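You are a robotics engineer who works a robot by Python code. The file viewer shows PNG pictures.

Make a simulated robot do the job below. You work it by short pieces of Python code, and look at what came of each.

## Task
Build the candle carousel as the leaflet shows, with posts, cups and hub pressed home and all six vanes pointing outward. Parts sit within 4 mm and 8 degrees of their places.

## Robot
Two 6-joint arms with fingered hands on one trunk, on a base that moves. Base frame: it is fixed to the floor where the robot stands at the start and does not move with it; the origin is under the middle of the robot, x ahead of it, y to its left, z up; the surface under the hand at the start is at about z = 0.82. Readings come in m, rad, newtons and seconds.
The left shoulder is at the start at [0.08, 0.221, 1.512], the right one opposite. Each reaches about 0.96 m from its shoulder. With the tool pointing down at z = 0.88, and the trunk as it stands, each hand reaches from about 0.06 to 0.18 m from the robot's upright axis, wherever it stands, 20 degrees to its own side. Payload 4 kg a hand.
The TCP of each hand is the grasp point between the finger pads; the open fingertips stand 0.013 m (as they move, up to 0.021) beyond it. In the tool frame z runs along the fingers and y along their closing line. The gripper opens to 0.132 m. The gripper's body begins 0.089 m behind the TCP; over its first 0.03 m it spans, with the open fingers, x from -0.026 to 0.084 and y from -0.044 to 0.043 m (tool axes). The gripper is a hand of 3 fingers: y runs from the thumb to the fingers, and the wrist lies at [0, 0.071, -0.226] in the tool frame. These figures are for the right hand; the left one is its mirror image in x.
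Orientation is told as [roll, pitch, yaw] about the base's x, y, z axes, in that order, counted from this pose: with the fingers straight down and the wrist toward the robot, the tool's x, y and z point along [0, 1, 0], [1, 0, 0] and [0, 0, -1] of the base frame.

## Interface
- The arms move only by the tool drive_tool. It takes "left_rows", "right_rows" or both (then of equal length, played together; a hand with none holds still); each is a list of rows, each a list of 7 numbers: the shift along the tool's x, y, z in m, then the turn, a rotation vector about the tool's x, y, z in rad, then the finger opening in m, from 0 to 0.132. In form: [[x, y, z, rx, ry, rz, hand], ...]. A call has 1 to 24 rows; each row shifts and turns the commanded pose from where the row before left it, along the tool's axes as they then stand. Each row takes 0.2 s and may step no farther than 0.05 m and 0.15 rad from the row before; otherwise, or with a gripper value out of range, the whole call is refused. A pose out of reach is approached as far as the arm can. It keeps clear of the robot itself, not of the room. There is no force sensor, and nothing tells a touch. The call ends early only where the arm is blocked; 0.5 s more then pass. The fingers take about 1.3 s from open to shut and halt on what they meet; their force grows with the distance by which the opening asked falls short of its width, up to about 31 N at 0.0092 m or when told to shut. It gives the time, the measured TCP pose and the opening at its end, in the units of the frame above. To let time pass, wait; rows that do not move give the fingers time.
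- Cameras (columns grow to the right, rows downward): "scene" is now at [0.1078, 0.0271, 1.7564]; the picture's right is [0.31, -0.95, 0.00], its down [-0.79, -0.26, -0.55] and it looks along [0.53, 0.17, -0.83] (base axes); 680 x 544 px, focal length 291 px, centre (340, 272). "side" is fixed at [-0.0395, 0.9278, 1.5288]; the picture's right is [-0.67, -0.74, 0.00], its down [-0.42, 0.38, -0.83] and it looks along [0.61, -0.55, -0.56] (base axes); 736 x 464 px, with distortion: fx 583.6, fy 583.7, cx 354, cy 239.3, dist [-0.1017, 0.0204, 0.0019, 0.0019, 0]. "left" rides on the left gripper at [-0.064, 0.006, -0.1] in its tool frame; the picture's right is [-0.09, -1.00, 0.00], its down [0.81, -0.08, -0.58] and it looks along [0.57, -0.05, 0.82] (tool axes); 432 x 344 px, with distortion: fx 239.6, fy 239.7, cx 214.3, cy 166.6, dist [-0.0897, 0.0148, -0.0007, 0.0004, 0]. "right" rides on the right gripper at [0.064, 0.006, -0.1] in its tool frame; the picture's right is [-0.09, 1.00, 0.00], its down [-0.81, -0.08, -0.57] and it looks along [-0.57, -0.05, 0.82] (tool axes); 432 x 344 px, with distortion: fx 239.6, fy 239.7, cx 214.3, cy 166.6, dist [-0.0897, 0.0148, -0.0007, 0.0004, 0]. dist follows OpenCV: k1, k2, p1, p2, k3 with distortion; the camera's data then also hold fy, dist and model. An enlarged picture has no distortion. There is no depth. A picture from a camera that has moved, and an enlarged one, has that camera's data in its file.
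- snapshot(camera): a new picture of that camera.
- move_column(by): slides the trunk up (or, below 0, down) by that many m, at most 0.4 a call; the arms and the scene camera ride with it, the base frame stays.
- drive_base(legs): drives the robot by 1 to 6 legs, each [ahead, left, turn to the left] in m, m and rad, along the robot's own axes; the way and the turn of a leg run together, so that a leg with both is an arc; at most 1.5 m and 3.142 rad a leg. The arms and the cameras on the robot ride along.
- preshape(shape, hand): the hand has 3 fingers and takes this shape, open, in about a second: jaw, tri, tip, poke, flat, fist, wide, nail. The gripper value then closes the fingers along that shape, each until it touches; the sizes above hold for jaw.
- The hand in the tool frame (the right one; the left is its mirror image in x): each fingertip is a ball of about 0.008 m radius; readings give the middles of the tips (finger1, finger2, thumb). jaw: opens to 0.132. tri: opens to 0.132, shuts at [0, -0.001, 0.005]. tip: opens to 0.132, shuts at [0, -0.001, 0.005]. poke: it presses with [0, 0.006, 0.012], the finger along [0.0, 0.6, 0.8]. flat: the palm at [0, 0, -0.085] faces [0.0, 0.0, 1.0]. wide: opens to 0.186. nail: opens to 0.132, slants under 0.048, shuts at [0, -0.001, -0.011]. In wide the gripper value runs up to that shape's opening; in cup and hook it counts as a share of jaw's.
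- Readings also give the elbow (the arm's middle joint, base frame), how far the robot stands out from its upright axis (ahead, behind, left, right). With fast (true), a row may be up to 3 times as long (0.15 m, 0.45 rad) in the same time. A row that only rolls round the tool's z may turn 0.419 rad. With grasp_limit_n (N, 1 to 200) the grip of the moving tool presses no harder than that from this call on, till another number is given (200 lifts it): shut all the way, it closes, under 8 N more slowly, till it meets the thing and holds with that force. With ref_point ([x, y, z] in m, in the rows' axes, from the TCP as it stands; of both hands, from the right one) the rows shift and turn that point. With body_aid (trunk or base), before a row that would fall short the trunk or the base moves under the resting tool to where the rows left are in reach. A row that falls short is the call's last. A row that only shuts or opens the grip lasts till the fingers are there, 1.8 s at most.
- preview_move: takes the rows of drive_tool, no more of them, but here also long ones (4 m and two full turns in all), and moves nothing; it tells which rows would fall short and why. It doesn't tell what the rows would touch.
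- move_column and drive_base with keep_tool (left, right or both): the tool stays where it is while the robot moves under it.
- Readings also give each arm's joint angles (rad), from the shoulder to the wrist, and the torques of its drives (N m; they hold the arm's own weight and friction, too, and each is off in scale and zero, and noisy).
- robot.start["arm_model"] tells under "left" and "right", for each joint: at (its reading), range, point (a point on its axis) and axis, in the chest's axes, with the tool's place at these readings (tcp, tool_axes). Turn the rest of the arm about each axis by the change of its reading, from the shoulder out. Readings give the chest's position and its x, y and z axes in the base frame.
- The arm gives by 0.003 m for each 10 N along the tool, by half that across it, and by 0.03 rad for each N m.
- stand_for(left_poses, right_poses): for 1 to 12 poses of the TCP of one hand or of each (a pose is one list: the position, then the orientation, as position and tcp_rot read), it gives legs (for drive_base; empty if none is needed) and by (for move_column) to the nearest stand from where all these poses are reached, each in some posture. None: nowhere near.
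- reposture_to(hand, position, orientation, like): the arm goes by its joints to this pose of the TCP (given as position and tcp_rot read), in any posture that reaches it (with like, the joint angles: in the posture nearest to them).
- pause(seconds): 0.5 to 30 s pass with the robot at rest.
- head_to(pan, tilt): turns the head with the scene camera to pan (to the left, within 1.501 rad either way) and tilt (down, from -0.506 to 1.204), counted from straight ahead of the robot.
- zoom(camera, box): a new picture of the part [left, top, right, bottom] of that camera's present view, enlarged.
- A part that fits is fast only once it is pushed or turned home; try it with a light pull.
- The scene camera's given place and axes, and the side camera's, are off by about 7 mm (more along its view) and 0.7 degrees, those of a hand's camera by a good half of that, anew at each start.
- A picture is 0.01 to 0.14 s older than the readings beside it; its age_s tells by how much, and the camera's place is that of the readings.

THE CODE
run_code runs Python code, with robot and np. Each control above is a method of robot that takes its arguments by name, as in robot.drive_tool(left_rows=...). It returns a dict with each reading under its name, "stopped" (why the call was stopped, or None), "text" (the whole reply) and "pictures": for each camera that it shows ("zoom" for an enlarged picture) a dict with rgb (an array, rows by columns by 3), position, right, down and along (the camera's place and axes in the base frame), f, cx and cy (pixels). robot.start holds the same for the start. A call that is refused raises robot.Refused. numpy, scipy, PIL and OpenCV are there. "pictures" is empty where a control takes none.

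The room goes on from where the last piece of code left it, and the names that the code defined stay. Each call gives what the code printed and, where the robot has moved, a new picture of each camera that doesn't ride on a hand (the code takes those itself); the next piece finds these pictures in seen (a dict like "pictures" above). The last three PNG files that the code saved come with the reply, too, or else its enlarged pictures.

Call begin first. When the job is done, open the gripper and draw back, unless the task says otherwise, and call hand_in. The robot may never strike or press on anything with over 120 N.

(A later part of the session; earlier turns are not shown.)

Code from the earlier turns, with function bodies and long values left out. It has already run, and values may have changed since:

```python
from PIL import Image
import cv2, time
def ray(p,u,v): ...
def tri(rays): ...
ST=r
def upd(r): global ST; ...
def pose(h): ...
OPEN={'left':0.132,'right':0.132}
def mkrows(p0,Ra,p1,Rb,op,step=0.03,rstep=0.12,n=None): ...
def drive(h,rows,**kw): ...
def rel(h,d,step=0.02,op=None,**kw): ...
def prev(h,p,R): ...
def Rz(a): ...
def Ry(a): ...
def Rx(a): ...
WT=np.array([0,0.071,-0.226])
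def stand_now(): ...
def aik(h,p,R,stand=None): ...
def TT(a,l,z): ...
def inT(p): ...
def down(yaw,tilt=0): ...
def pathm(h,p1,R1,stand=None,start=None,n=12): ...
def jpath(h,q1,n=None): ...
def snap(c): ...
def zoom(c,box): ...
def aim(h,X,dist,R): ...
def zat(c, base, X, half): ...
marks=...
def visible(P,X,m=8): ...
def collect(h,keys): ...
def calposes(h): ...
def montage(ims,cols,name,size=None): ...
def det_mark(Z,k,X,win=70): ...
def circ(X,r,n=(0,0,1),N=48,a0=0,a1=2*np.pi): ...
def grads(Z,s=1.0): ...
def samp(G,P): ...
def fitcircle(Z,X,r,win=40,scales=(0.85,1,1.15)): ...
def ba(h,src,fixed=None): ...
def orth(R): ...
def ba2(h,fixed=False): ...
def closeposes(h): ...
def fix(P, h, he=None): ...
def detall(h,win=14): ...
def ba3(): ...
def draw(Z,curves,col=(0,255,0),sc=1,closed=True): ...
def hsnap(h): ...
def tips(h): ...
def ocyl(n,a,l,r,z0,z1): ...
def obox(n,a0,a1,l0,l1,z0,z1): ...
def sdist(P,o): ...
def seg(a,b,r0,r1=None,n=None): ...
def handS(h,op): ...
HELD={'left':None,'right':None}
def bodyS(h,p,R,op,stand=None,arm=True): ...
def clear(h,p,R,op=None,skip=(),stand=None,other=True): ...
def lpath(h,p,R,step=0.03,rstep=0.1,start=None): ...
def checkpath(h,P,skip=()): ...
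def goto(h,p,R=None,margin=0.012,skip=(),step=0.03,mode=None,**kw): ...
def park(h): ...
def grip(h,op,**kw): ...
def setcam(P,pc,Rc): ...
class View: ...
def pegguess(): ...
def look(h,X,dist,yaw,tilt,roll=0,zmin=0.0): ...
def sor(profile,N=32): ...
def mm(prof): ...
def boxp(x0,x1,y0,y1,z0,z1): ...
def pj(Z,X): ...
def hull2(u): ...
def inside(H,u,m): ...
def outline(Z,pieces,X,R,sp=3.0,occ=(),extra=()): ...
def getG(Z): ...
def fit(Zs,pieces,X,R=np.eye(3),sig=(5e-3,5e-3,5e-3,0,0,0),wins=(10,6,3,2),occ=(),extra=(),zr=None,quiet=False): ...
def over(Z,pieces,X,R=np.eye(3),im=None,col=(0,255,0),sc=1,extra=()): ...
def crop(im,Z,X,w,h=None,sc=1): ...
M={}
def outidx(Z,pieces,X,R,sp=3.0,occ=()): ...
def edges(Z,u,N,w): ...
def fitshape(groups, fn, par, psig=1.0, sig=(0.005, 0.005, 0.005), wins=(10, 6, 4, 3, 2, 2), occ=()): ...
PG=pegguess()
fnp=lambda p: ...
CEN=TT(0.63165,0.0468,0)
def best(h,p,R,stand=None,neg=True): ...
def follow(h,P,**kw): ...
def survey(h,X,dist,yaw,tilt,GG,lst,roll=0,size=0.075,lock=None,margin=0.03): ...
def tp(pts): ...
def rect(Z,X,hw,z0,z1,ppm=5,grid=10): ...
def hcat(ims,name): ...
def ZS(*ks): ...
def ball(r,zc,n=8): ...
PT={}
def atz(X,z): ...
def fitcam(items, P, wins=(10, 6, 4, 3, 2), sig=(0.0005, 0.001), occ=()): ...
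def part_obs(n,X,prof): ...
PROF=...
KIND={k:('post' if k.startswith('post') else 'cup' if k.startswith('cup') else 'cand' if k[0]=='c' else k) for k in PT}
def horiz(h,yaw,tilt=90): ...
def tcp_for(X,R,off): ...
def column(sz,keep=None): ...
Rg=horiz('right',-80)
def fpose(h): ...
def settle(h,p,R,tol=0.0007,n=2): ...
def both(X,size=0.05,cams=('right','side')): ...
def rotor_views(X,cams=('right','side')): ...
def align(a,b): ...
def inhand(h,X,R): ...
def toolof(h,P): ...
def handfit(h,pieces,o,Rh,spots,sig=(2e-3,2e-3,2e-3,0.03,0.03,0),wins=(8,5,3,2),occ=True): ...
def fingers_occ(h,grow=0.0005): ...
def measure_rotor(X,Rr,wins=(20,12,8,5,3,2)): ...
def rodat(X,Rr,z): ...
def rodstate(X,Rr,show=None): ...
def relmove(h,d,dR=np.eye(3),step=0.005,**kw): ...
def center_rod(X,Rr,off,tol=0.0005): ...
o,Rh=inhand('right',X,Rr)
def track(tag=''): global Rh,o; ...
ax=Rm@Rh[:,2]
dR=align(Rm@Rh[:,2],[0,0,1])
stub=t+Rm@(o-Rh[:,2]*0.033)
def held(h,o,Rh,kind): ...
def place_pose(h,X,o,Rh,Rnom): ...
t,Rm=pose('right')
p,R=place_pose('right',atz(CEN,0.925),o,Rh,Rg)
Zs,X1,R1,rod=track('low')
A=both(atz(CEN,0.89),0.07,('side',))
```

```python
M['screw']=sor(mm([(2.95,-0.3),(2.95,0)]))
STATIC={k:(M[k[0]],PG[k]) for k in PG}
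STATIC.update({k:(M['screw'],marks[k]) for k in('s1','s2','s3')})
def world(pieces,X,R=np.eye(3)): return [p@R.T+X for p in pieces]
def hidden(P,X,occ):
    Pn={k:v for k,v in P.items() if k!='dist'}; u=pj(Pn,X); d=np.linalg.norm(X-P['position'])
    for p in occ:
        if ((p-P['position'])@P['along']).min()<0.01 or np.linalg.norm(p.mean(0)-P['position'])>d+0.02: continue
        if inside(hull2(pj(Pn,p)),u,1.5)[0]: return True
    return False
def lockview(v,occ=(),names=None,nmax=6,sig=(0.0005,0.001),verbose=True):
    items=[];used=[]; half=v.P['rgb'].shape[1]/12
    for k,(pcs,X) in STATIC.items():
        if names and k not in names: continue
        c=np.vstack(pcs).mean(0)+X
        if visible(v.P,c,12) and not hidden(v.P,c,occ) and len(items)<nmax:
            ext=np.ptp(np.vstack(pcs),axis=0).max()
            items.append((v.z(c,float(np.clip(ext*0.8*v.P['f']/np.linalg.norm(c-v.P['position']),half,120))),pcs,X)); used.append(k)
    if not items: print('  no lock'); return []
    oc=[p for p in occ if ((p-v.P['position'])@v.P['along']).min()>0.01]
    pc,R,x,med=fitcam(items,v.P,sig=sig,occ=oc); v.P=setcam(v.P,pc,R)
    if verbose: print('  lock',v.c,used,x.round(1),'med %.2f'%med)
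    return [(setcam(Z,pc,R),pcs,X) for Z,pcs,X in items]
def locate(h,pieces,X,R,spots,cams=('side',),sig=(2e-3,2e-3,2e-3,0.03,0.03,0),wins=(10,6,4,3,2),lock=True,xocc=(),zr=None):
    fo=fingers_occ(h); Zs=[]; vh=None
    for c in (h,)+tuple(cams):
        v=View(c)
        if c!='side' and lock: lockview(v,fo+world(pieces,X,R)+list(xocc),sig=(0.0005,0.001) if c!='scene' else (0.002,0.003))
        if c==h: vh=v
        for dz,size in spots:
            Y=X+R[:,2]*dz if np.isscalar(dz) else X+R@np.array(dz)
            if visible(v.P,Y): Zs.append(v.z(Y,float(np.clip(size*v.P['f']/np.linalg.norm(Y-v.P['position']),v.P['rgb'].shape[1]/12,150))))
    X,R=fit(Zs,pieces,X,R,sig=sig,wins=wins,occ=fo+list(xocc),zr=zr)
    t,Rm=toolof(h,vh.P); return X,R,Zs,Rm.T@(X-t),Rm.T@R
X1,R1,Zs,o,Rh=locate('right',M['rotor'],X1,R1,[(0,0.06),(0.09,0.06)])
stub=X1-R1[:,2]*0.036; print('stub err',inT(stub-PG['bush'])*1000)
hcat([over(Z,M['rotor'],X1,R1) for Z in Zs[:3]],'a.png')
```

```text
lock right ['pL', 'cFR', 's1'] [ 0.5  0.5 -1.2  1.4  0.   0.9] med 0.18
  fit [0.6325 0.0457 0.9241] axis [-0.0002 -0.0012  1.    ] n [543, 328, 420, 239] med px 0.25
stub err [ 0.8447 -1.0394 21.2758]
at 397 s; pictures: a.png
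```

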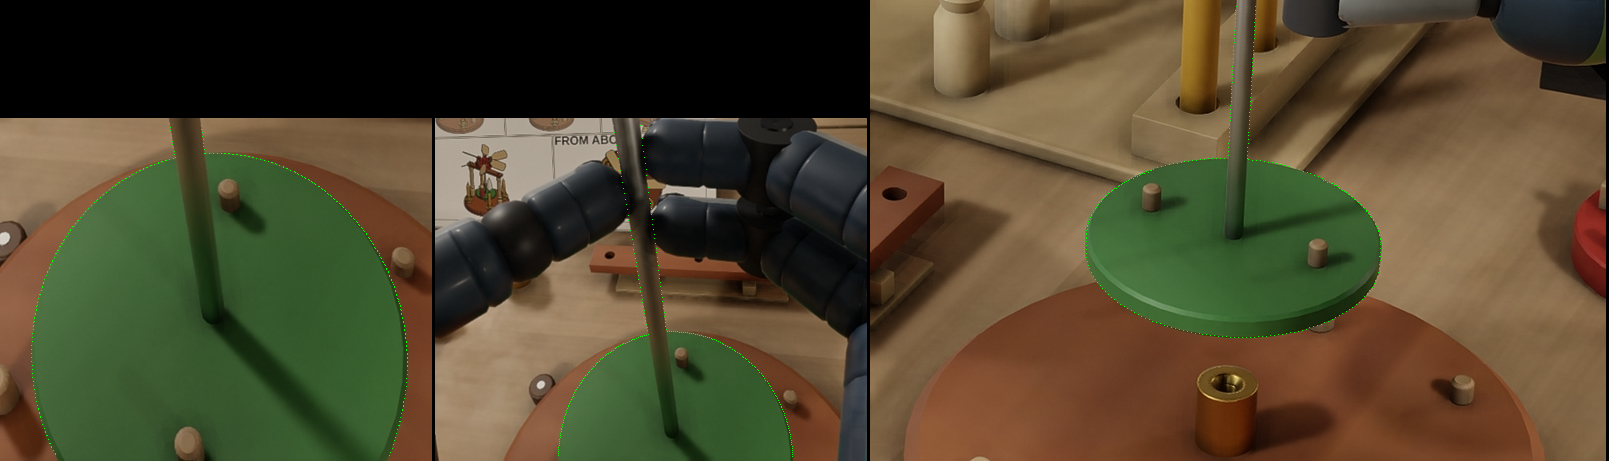

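```python
def correct(h,Xp,R,target,upright=True,step=0.004,gain=1.0):
    # move so that the part point Xp goes to target and the part axis becomes vertical
    t,Rm=pose(h); dR=align(R[:,2],[0,0,1]) if upright else np.eye(3)
    p=np.array(target)+dR@(t-Xp); drive(h,mkrows(t,Rm,p,dR@Rm,OPEN[h],step,0.03))
def predicted(h,o,Rh):
    t,Rm=fpose(h); return t+Rm@o,Rm@Rh
correct('right',stub,R1,PG['bush']+[0,0,0.003])
X1,R1,Zs,o,Rh=locate('right',M['rotor'],*predicted('right',o,Rh),[(0,0.06),(0.09,0.06)])
stub=X1-R1[:,2]*0.036; print('stub err',inT(stub-PG['bush'])*1000,o)
hcat([over(Z,M['rotor'],X1,R1) for Z in Zs[:3]],'a.png')
```

```text
lock right ['pL', 'cFL', 'cFR', 's1'] [-0.  -0.1 -0.8  0.   0.1 -0.6] med 0.21
  fit [0.6296 0.0463 0.9056] axis [ 0.0034 -0.0025  1.    ] n [545, 325, 416, 239] med px 0.25
stub err [-2.1306 -0.4539  2.8028] [-0.1213  0.0024 -0.0135]
at 398 s; pictures: scene, side, a.png
```

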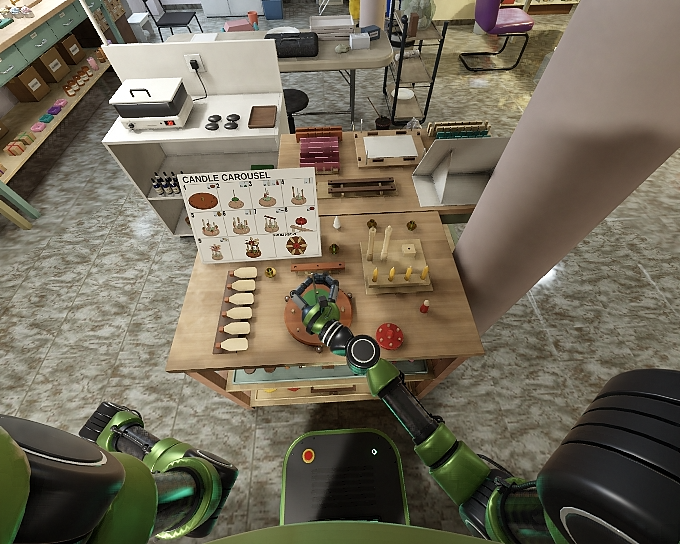

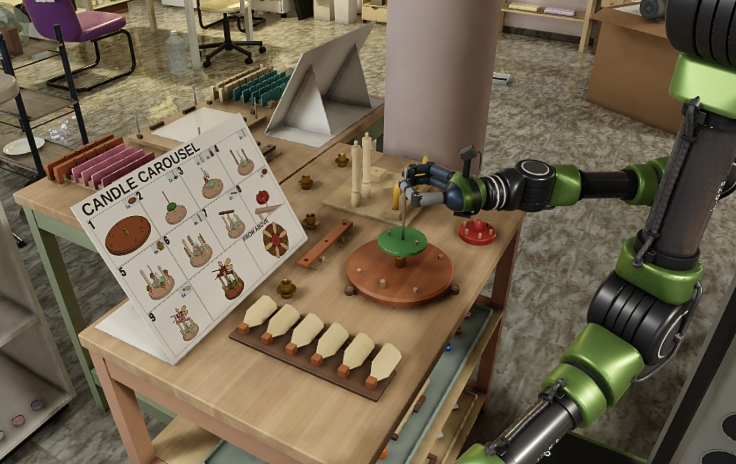

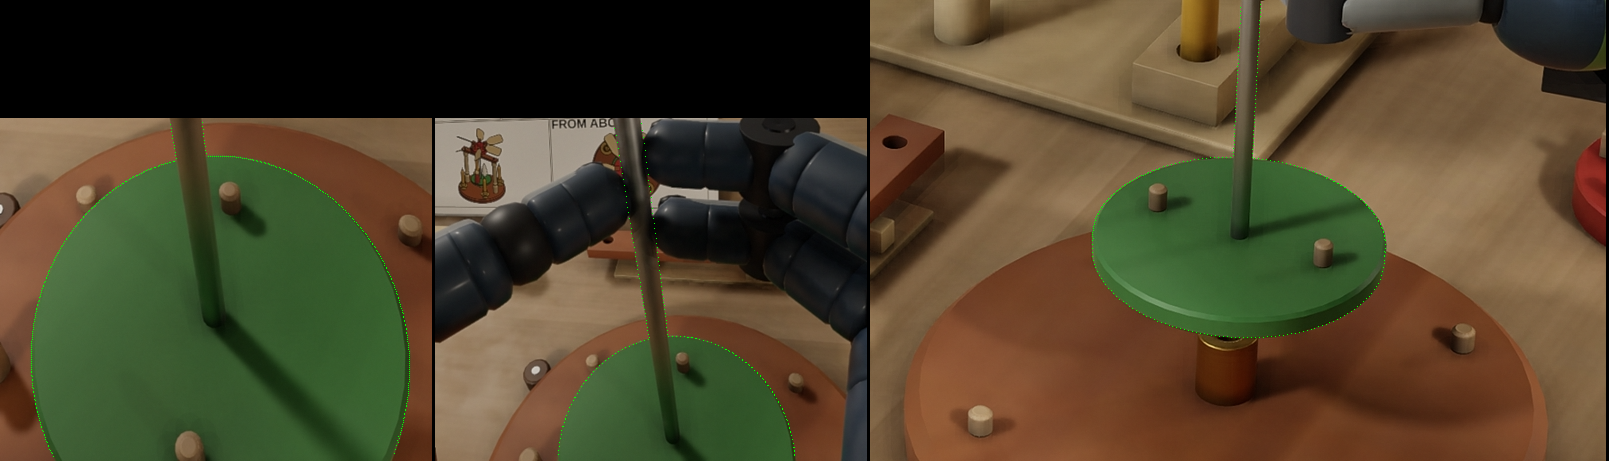

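```python
for ztar in (0.002,0.0,-0.004,-0.009):
    correct('right',stub,R1,PG['bush']+[0,0,ztar],upright=False,step=0.002)
    X1,R1,Zs,o,Rh=locate('right',M['rotor'],*predicted('right',o,Rh),[(0,0.06),(0.09,0.06)])
    stub=X1-R1[:,2]*0.036; e=inT(stub-PG['bush'])*1000; print('stub err',e,'in hand',o,(o-Rh[:,2]*o[0]/Rh[0,2])*1000)
    if ztar<=0 and np.hypot(e[0],e[1])>1.6: break
hcat([over(Z,M['rotor'],X1,R1) for Z in Zs[:3]],'a.png')
```

```text
lock right ['pL', 'cFL', 'cFR', 's1'] [ 0.2  0.3 -0.3  0.  -0.1 -1.7] med 0.20
  fit [0.6318 0.0473 0.9048] axis [ 0.0023 -0.0031  1.    ] n [548, 328, 416, 244] med px 0.26
stub err [0.0884 0.5818 1.9721] in hand [-0.1213  0.0023 -0.0134] [  0.       0.3393 -11.8972]
  lock right ['pL', 'cFL', 'cFR', 's1'] [ 0.1  0.1 -0.2  0.1  0.2  0.1] med 0.18
  fit [0.6325 0.047  0.9028] axis [ 0.0042 -0.0029  1.    ] n [545, 325, 412, 246] med px 0.25
stub err [ 0.7331  0.2621 -0.0051] in hand [-0.1214  0.0023 -0.0131] [  0.       0.1319 -11.4472]
  lock right ['pL', 'cFL', 'cFR', 's1'] [-0.5  0.6  0.2  0.1  0.1  0.3] med 0.20
  fit [0.6303 0.0454 0.8994] axis [ 0.0096 -0.0001  1.    ] n [547, 328, 414, 244] med px 0.25
stub err [-1.6751 -1.4279 -3.3797] in hand [-0.1213  0.0026 -0.014 ] [  0.       0.2577 -11.5688]
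at 400 s; pictures: scene, side, a.png
```

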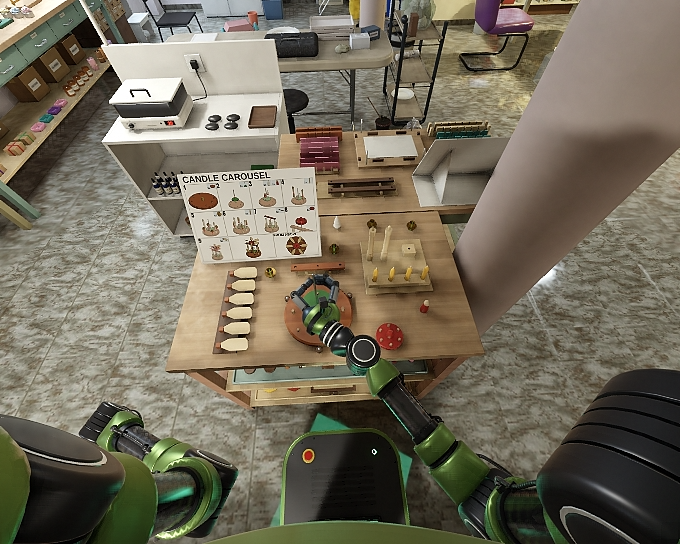

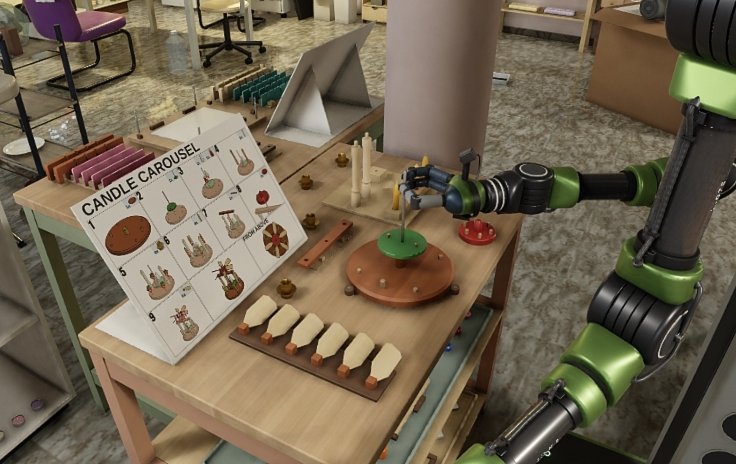

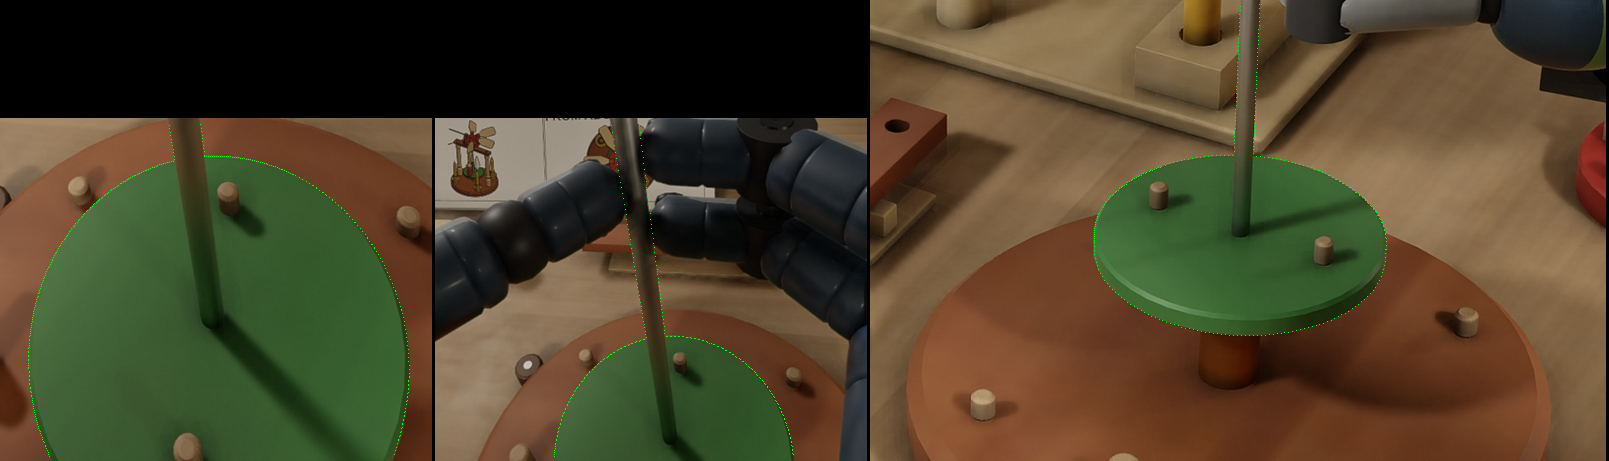

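```python
def nudge(h,e,dz,gain=0.55,step=0.0015):
    d=-np.array([e[0],e[1],0])*gain+[0,0,dz]; relmove(h,d,step=step)
for dz in (-0.001,-0.003,-0.003,-0.004,-0.004,-0.004):
    nudge('right',stub-PG['bush'],dz)
    X1,R1,Zs,o,Rh=locate('right',M['rotor'],*predicted('right',o,Rh),[(0,0.06),(0.09,0.06)])
    stub=X1-R1[:,2]*0.033; e=inT(stub-PG['bush'])*1000; rod=(o-Rh[:,2]*o[0]/Rh[0,2])*1000; print('stub err',e,'in hand',o,rod)
    if o[0]>-0.1205 or abs(rod[2]+11.7)>1.2: break
hcat([over(Z,M['rotor'],X1,R1) for Z in Zs[:3]],'a.png')
```

```text
lock right ['pL', 'cFL', 'cFR', 's1'] [-0.1  0.4 -0.  -0.2  0.1 -1.1] med 0.19
  fit [0.6323 0.0465 0.8983] axis [ 0.0004 -0.0029  1.    ] n [546, 329, 419, 244] med px 0.25
stub err [ 0.6725 -0.2481 -1.4703] in hand [-0.1212  0.0023 -0.0131] [  0.       0.2149 -11.7638]
  lock right ['pL', 'cFL', 'cFR', 's1'] [ 0.7  1.2 -1.   0.2  0.5 -2.8] med 0.18
  fit [0.6318 0.0472 0.8954] axis [0.0053 0.001  1.    ] n [547, 327, 420, 250] med px 0.25
stub err [-0.0283  0.3815 -4.4248] in hand [-0.1211  0.0025 -0.0138] [  0.       0.2877 -11.8716]
  lock right ['pL', 'cFL', 'cFR', 's1'] [ 0.2  0.  -1.2  0.3  0.3 -2.1] med 0.20
  fit [0.6319 0.0467 0.892 ] axis [ 0.0042 -0.      1.    ] n [546, 322, 420, 246] med px 0.25
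stub err [ 0.1508 -0.0776 -7.8041] in hand [-0.1212  0.0024 -0.0134] [  0.       0.2579 -11.5283]
  lock right ['pL', 'cFL', 'cFR', 's1'] [ 0.1  0.5 -0.2  0.2 -0.4 -0.5] med 0.20
  fit [0.632  0.0466 0.888 ] axis [ 0.0037 -0.0023  1.    ] n [546, 329, 419, 251] med px 0.25
stub err [  0.2042  -0.1221 -11.7783] in hand [-0.1213  0.0024 -0.0134] [  0.       0.1621 -11.6114]
  lock right ['pL', 'cFL', 'cFR', 's1'] [ 0.4 -0.5 -0.3  0.6  0.5 -1.1] med 0.19
  fit [0.6318 0.0471 0.8847] axis [ 0.0046 -0.0002  1.    ] n [544, 329, 416, 253] med px 0.24
stub err [ -0.0132   0.3294 -15.1455] in hand [-0.1213  0.0025 -0.0137] [  0.       0.2091 -11.9544]
  lock right ['pL', 'pR', 'cFL', 'cFR', 's1'] [ 1.1 -0.   0.1  0.8 -2.1 -0.4] med 0.18
  fit [0.6318 0.0463 0.8821] axis [ 0.0022 -0.0036  1.    ] n [542, 336, 413, 256] med px 0.27
stub err [  0.0961  -0.3543 -17.655 ] in hand [-0.1195  0.0021 -0.0133] [  0.      -0.0746 -11.8805]
at 406 s; pictures: scene, side, a.png
```

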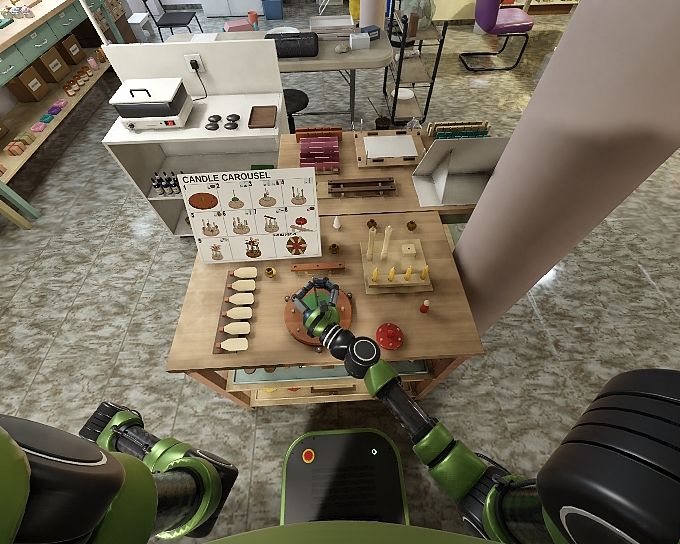

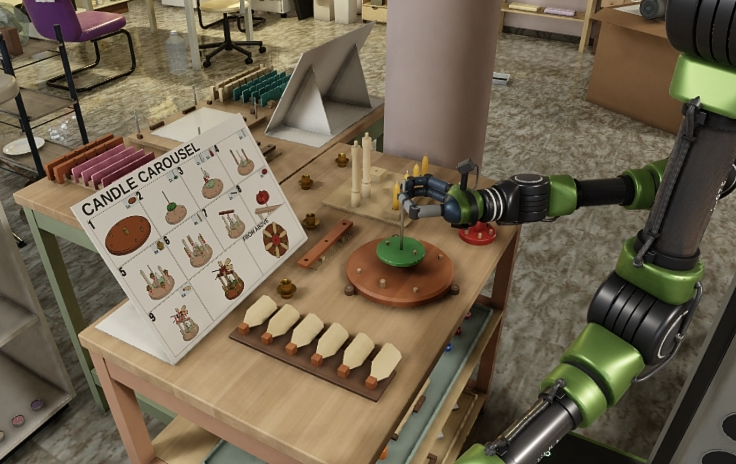

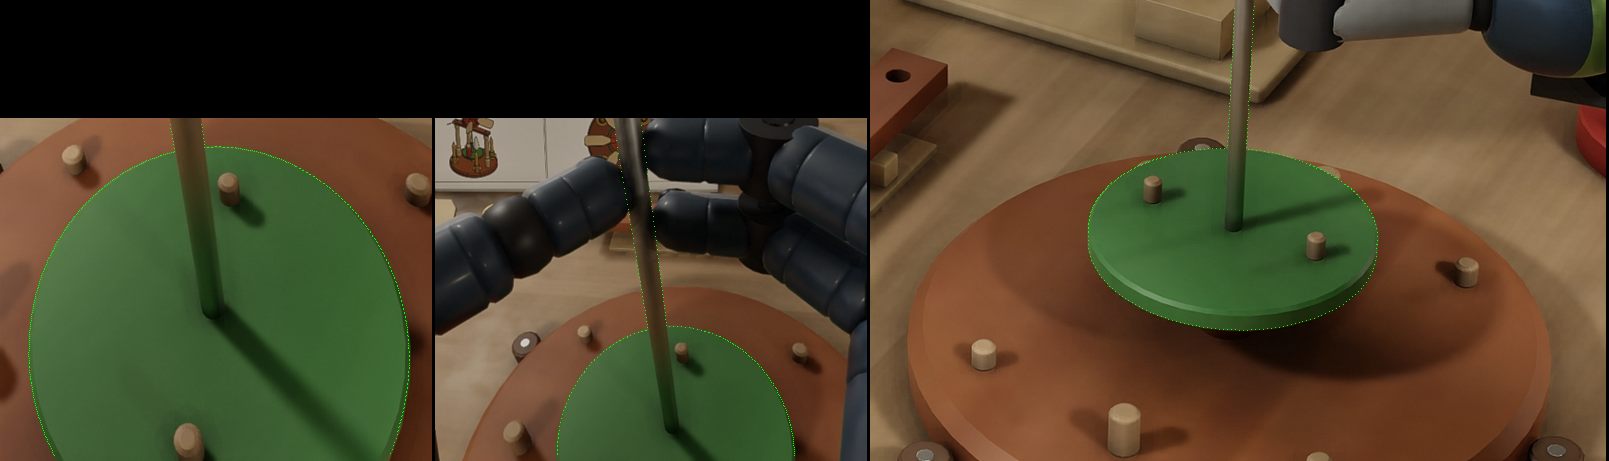

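```python
nudge('right',stub-PG['bush'],-0.002)
X1,R1,Zs,o,Rh=locate('right',M['rotor'],X1,R1,[(0,0.06),(0.09,0.06)]); print(o)
grip('right',0.03); HELD['right']=None
t,Rm=pose('right'); relmove('right',-Rm[:,2]*0.05,step=0.01); upd(robot.pause(seconds=1.5))
X1,R1,Zs,o,Rh=locate('right',M['rotor'],X1,R1,[(0,0.06),(0.09,0.06)],wins=(20,12,8,4,3,2))
hcat([over(Z,M['rotor'],X1,R1) for Z in Zs[:3]],'a.png'); ROT=(X1,R1)
```

```text
lock right ['pL', 'pR', 'cFL', 'cFR', 's1'] [ 0.3 -0.2  0.1  1.  -0.1 -1. ] med 0.20
  fit [0.6317 0.0466 0.8822] axis [0.0002 0.0028 1.    ] n [547, 325, 412, 246] med px 0.25
[-0.1175  0.0028 -0.0138]
  lock right ['pL', 'pR', 'cFL', 'cFR', 'cNL', 's1'] [ 0.2  0.6 -0.6 -0.5  0.5 -0.6] med 0.18
  fit [0.6317 0.0465 0.8822] axis [0.0007 0.0016 1.    ] n [502, 327, 428, 377] med px 0.25
at 410 s; pictures: scene, side, a.png
```

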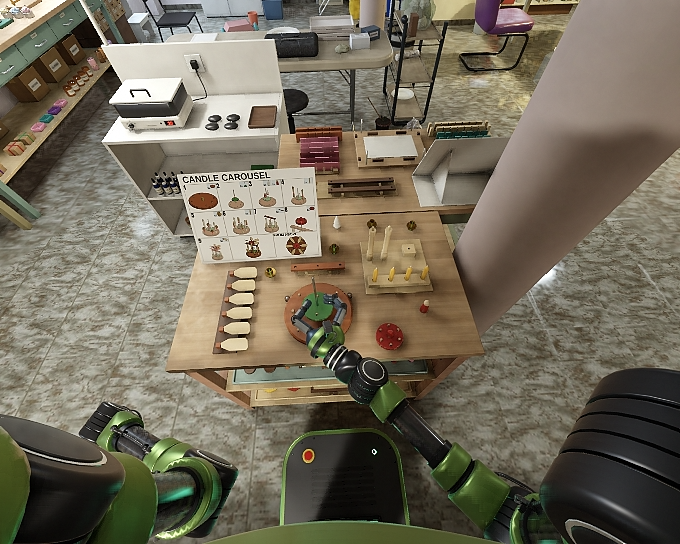

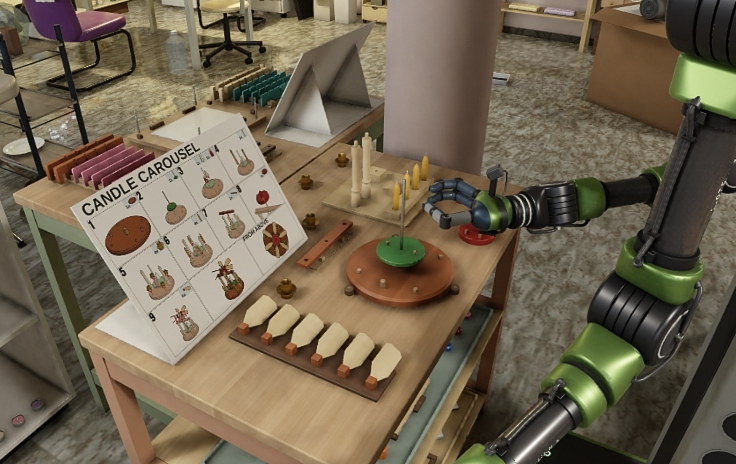

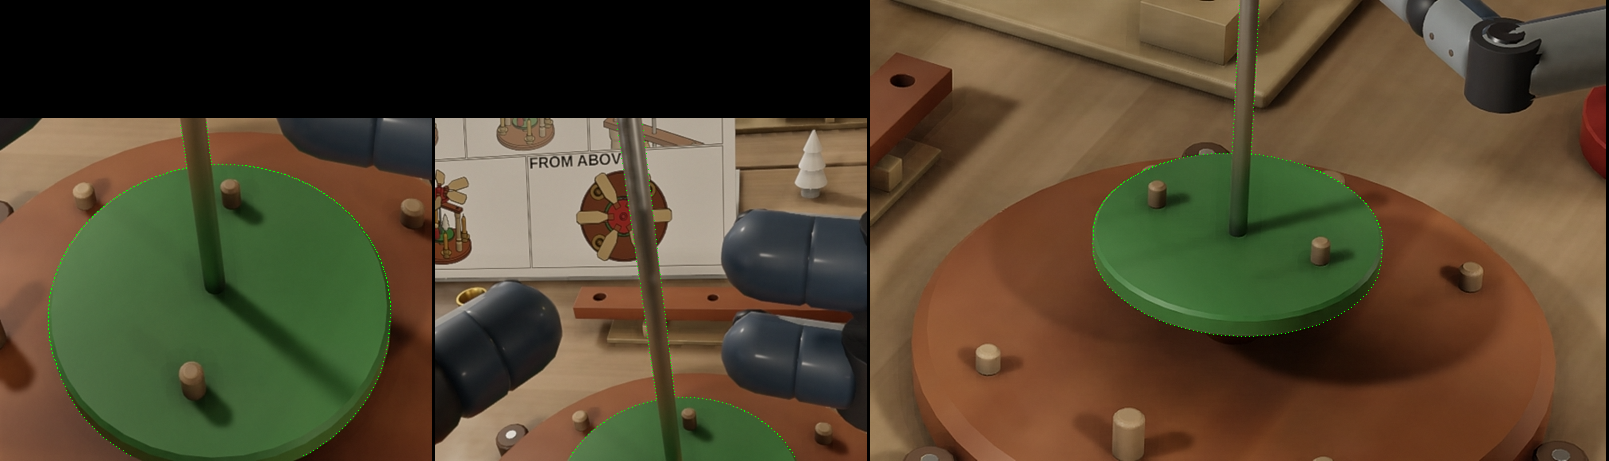

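```python
PT['rotor']=X1; part_obs('rotor',X1,PROF['rotor'])
fnr=lambda p: sor(mm([(p[0],-p[1]),(p[0],-1.2),(p[0]-1.1,0)]))
pn=tri([ray(Zs[0],192,371-118),ray(Zs[2],1320-870,242)])[0]; pf=tri([ray(Zs[0],230,185-118),ray(Zs[2],1157-870,186)])[0]
vs=View('side'); Zp=[Zs[0],vs.z(X1,61)]
par,Xs=fitshape([(Zp,pn),(Zp,pf)],fnr,[3,7.5]); M['r']=fnr(par); RP={'near':Xs[0],'far':Xs[1]}
for k,x in RP.items(): d=inT(x-X1); print(k,np.hypot(d[0],d[1]),np.degrees(np.arctan2(d[1],d[0])))
hcat([over(Z,M['r'],Xs[0],im=over(Z,M['r'],Xs[1])) for Z in Zp],'a.png')
x,y,hd,_=stand_now()
for sz in (1.58,1.5,1.42):
    st=(x,y,hd,sz)
    for yaw in (60,75,90,105,120):
        print(sz,yaw,[ (round(float(b[0]),2)) for b in [best('right',X,down(yaw,tl),st) for X,tl in [(atz(PT['fig'],0.865),0),(atz(PT['fig'],0.98),0),(atz(RP['near'],0.98),0),(atz(RP['near'],0.927),-4)]]],best('right',atz(RP['near'],0.927),down(yaw,-4),st)[1])
```

```text
par [2.93 8.15] med 0.24
    [0.6019 0.0482 0.8899]
    [0.6617 0.0449 0.8898]
near 0.029811582953388132 176.90314137972598
far 0.030112720517092923 -3.104940219463086
1.58 60 [0.36, 0.05, -0.15, 0.03] [-0.678   0.5015  0.      0.8371 -0.3122 -1.9732 -0.3718]
1.58 75 [0.48, 0.19, -0.08, 0.09] [-0.7051  0.4515  0.      0.9188 -0.4513 -1.9168 -0.6129]
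1.58 90 [0.62, 0.35, 0.01, 0.18] [-0.7266  0.3944  0.      1.0086 -0.5653 -1.8299 -0.8457]
1.58 105 [0.78, 0.42, 0.13, 0.29] [-0.7408  0.334   0.      1.0999 -0.648  -1.7151 -1.0688]
1.58 120 [0.43, 0.43, 0.27, 0.43] [-0.746   0.2735  0.      1.1874 -0.6961 -1.577  -1.2852]
1.5 60 [0.14, -0.13, -0.38, -0.23] [-0.678   0.4418  0.      1.1712 -0.3663 -2.2323 -0.4775]
1.5 75 [0.27, 0.02, -0.29, -0.14] [-0.7051  0.4028  0.      1.2316 -0.5129 -2.1513 -0.7496]
1.5 90 [0.43, 0.18, -0.18, -0.03] [-0.7266  0.356   0.      1.3022 -0.6201 -2.0421 -0.9981]
1.5 105 [0.42, 0.33, -0.05, 0.1] [-0.7408  0.3044  0.      1.3776 -0.6861 -1.9105 -1.2266]
1.5 120 [0.43, 0.43, 0.1, 0.24] [-0.746   0.2509  0.      1.4529 -0.7118 -1.7626 -1.443 ]
1.42 60 [-0.05, -0.28, -0.57, -0.43] [-0.678   0.4535  0.      1.3859 -0.4534 -2.4403 -0.6024]
1.42 75 [0.09, -0.14, -0.47, -0.33] [-0.7051  0.4191  0.      1.4401 -0.6092 -2.342  -0.9027]
1.42 90 [0.25, 0.01, -0.34, -0.21] [-0.7266  0.3771  0.      1.5046 -0.7066 -2.2185 -1.1603]
1.42 105 [0.41, 0.15, -0.2, -0.07] [-0.7408  0.3301  0.      1.5748 -0.7526 -2.0786 -1.3876]
1.42 120 [0.43, 0.29, -0.06, 0.08] [-0.746   0.2809  0.      1.6461 -0.7541 -1.9288 -1.598 ]
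at 410 s; pictures: a.png
```

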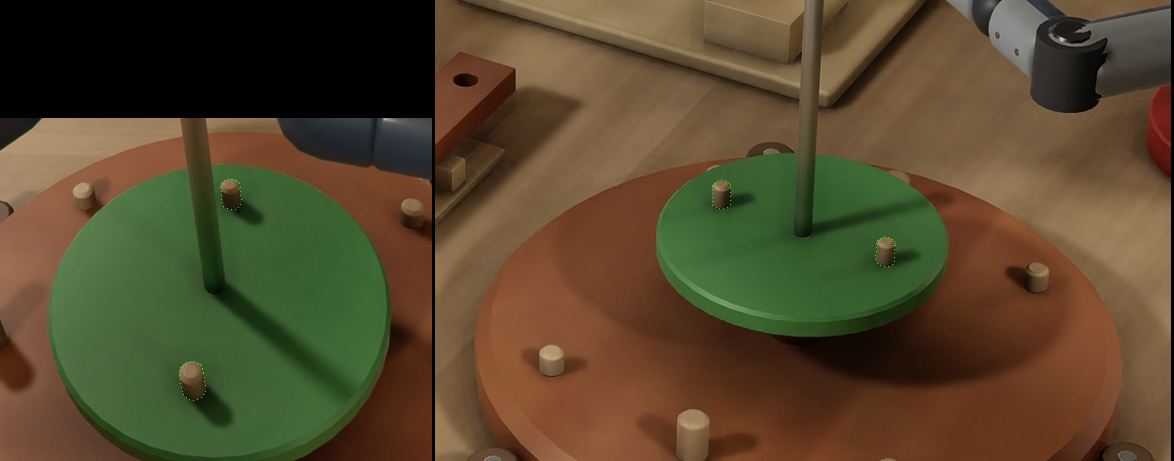

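```python
t,Rm=pose('right'); goto('right',t+TT(-0.02,-0.12,0.12),Rm)
upd(robot.preshape(shape='jaw',hand='right')); OPEN['right']=0.132; grip('right',0.016)
column(1.55)
def toolrect(Z,h,axes,rng,ppm=4,off=(0,0,0)):
    t,Rm=fpose(h); (u0,u1),(v0,v1)=rng; us=np.arange(u0*ppm,u1*ppm+1)/ppm; vs=np.arange(v1*ppm,v0*ppm-1,-1)/ppm
    Pw=t+Rm@np.array(off)+us[None,:,None]*Rm[:,axes[0]]/1000+vs[:,None,None]*Rm[:,axes[1]]/1000; u=pj(Z,Pw.reshape(-1,3)).reshape(len(vs),len(us),2).astype(np.float32)
    im=cv2.remap(Z['rgb'],u[...,0],u[...,1],cv2.INTER_CUBIC)
    for a in range(int(np.ceil(u0/10))*10,u1+1,10):
        if a%20==0: cv2.putText(im,str(a),(int((a-u0)*ppm)-12,12),0,0.4,(0,255,255),1)
        for b in range(int(np.ceil(v0/10))*10,v1+1,10): cv2.circle(im,(int((a-u0)*ppm),int((v1-b)*ppm)),1,(0,255,0) if a and b else (255,0,255),-1)
    for b in range(int(np.ceil(v0/10))*10,v1+1,10): cv2.putText(im,str(b),(2,int((v1-b)*ppm)+4),0,0.4,(0,255,255),1)
    return im
p=TT(0.66,-0.08,1.15); cs=View('side').P['position']; d=(p-TT(0.1,0,0))-cs; d/=np.linalg.norm(d)
z=TT(1,0,-0.3); z-=d*(z@d); z/=np.linalg.norm(z); R=np.c_[np.cross(d,z),d,z]; print(best('right',p,R),clear('right',p,R))
goto('right',p,R); v=View('side'); Z=v.z(p-R[:,2]*0.11,105)
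Image.fromarray(toolrect(Z,'right',(2,0),((-270,25),(-70,110)),5)).save('a.png')
```

```text
(np.float64(0.42339742194537705), array([ 0.0087, -0.3074,  0.    ,  1.949 ,  1.6391, -1.0204,  0.4143])) [(0.1522, 'rotor#1'), (0.2083, 'post1#1'), (0.212, 'post1#0')]
at 420 s; pictures: scene, side, a.png
```

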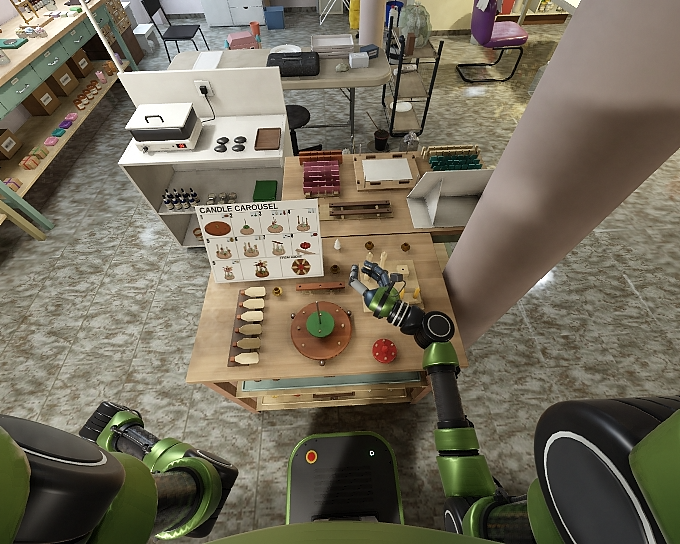

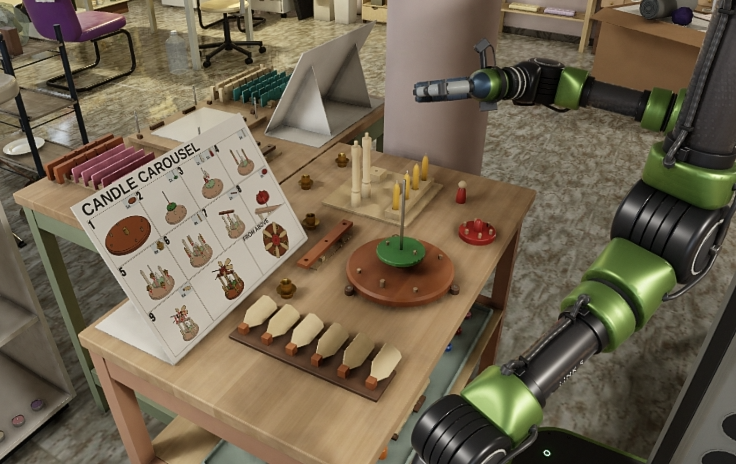

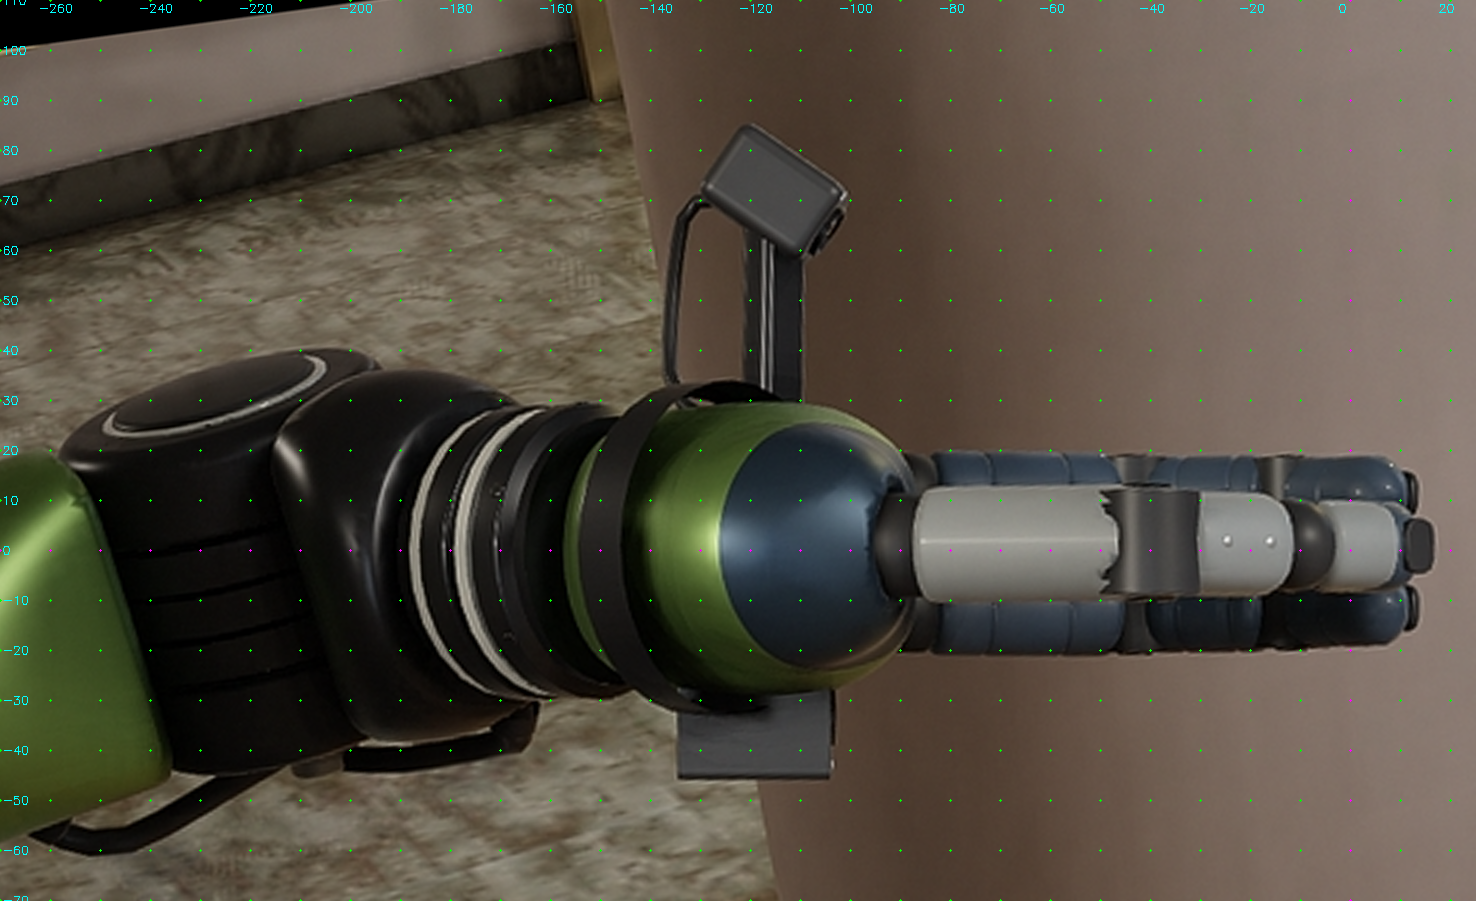

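```python
def handS(h,op,shape=None):
    s=1 if h=='right' else -1; S=[]; op=max(op,0); f=op/0.132; y=op/2+0.0085
    nail=(shape or ST[h+'_shape'])=='nail' and op<0.06
    for x in (0.012,-0.012):
        tz=0.005; k1=(x,y+0.020*(1-f)+0.004*f,-0.010-0.010*f); k2=(x,0.046+0.024*f,-0.040-0.012*f)
        if nail: tz=-0.011; k1=(x,y+0.024,-0.015); k2=(x,y+0.043,-0.040)
        S+=seg((x,y,tz),k1,0.0085)+seg(k1,k2,0.0088)+seg(k2,(x,0.034,-0.088),0.0095)
    tz=0.004; k1=(0,-y-0.013*(1-f)-0.003*f,-0.008-0.008*f); k2=(0,-0.041-0.028*f,-0.038-0.010*f)
    if nail: tz=-0.012; k1=(0,-y-0.016,-0.020); k2=(0,-y-0.042,-0.044)
    S+=seg((0,-y,tz),k1,0.009)+seg(k1,k2,0.0105)+seg(k2,(0,-0.032,-0.088),0.012)
    S+=seg((0,-0.018,-0.114),(0,0.018,-0.114),0.0285)+seg((0,0.005,-0.135),(0,0.03,-0.17),0.032)+seg((0,0.045,-0.195),WT,0.04,0.05)+seg(WT+[0.012,0,0],WT-[0.012,0,0],0.045)
    S+=seg((s*0.03,0.006,-0.118),(s*0.06,0.006,-0.118),0.012)+seg((s*0.068,0.006,-0.110),(s*0.075,0.006,-0.120),0.016)
    for zz in(-0.112,-0.126): S+=seg((-s*0.038,-0.016,zz),(-s*0.038,0.016,zz),0.009)
    return np.array(S)
column(1.58)
Rf=down(95); p=atz(PT['fig'],1.0); m,q=best('right',p,Rf); print(m,q)
P=jpath('right',q); P[-1]=(p,Rf); print(checkpath('right',P)); print(np.array([inT(x[0]) for x in P])[::3])
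```

```text
0.3525658050511471 [-0.0193  0.0943  0.      1.6434 -0.7025 -1.6546 -1.7304]
((0.0848, 'c2#1'), np.float64(0.353), np.float64(0.07), 0.1773)
[[ 0.6607 -0.0796  1.1806]
 [ 0.6711 -0.0772  1.168 ]
 [ 0.6788 -0.0732  1.1533]
 [ 0.6837 -0.0694  1.1347]
 [ 0.6856 -0.0686  1.1114]
 [ 0.6849 -0.0736  1.084 ]
 [ 0.6816 -0.0869  1.0546]
 [ 0.6757 -0.11    1.0265]
 [ 0.6674 -0.143   1.0034]
 [ 0.6566 -0.1843  0.989 ]
 [ 0.6435 -0.2308  0.9865]
 [ 0.6283 -0.2785  0.9976]]
at 421 s; pictures: scene, side
```

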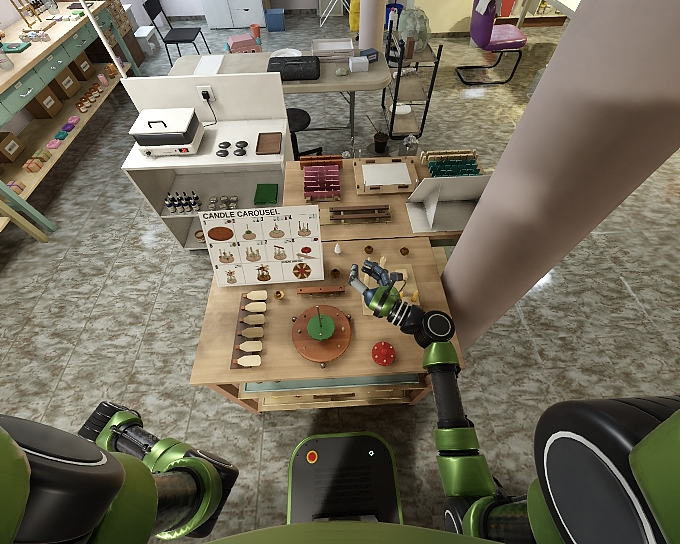

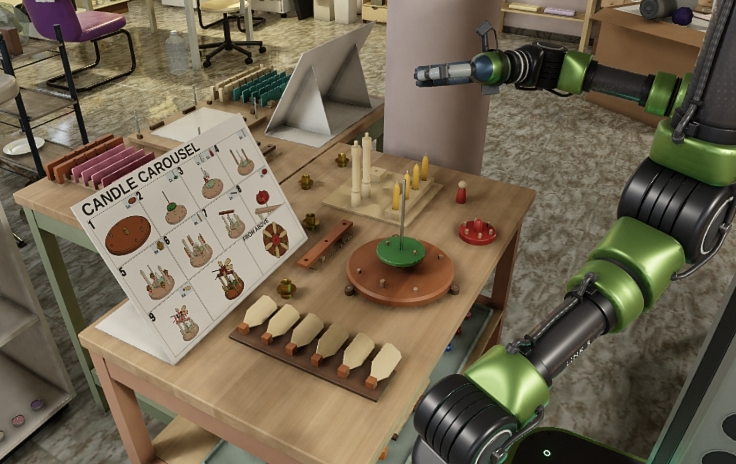

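```python
follow('right',P)
def gripgeom(rho):
    # rho: radial distance of a finger ball centre; returns opening at contact and the object's y in the tool
    a=np.sqrt(rho**2-0.012**2); b=rho+0.0007; op=a+b-0.0173; return op,(op/2+0.0083)-a
def partviews(X,R,spots,cams):
    Zs=[];vs=[]
    for c in cams:
        v=View(c); vs.append(v)
        for dz,size in spots:
            Y=X+R[:,2]*dz if np.isscalar(dz) else X+R@np.array(dz)
            if visible(v.P,Y): Zs.append(v.z(Y,float(np.clip(size*v.P['f']/np.linalg.norm(Y-v.P['position']),v.P['rgb'].shape[1]/12,150))))
    return Zs,vs
def standing(h,kind,X,spots,cams=(),wins=(14,8,5,3,2),tilt=0,zr=None):
    # upright part on a known surface, measured relative to the hand
    Zs,vs=partviews(X,np.eye(3),spots,(h,)+tuple(cams))
    X,R=fit(Zs,M[kind],X,sig=(3e-3,3e-3,0.3e-3,tilt,tilt,0),wins=wins,occ=fingers_occ(h),quiet=True,zr=zr); t,Rm=toolof(h,vs[0].P)
    return X,R,Zs,t,Rm
def approach(h,name,Rn,zg,off,spots,hover=0.05,cams=(),skip=(),tol=0.0006,zr=None):
    kind=KIND[name]; X=PT[name]; off=np.array(off)
    goto(h,tcp_for(X+[0,0,zg+hover],Rn,off),Rn,skip=skip)
    X,R,Zs,t,Rm=standing(h,kind,X,spots,cams,zr=zr); print('  seen',inT(X),'shift',inT(X-PT[name])*1000)
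    goto(h,tcp_for(X+[0,0,zg],Rn,off),Rn,skip=(name,)+tuple(skip),step=0.008,margin=0.002)
    for i in range(4):
        X,R,Zs,t,Rm=standing(h,kind,X,spots,zr=zr); e=X+[0,0,zg]-(t+Rm@off); print('  grip err',inT(e)*1000,'tool tilt',inT(Rm[:,2])[:2]-inT(Rn[:,2])[:2])
        if np.linalg.norm(e)<tol or i==3: break
        relmove(h,e*0.6,align(Rm[:,2],Rn[:,2]) if i==0 else np.eye(3))
    return X,Zs,Rm.T@(X-t),Rm.T
op,yc=gripgeom(0.0165); print(op,yc)
grip('right',0.032)
X,Zs,o,Rh=approach('right','fig',Rf,0.040,[0,yc,0.0047],[(0.025,0.04)],cams=('side',))
hcat([over(Z,M['fig'],X) for Z in Zs+both(X+[0,0,0.04],0.05,('side',))],'a.png')
```

```text
0.011224751652906127 0.0025876241735469374
  seen [ 0.6283 -0.2838  0.8199] shift [ 0.5546 -0.5753  0.0529]
  grip err [ 0.1408 -0.2732  1.7014] tool tilt [ 0.0075 -0.0053]
  grip err [-0.228  -0.0791  0.6271] tool tilt [-0.0013  0.0041]
  grip err [-0.0789 -0.0069  0.6004] tool tilt [-0.0012  0.0041]
  grip err [-0.1382 -0.0137  0.6884] tool tilt [-0.0013  0.004 ]
at 434 s; pictures: scene, side, a.png
```

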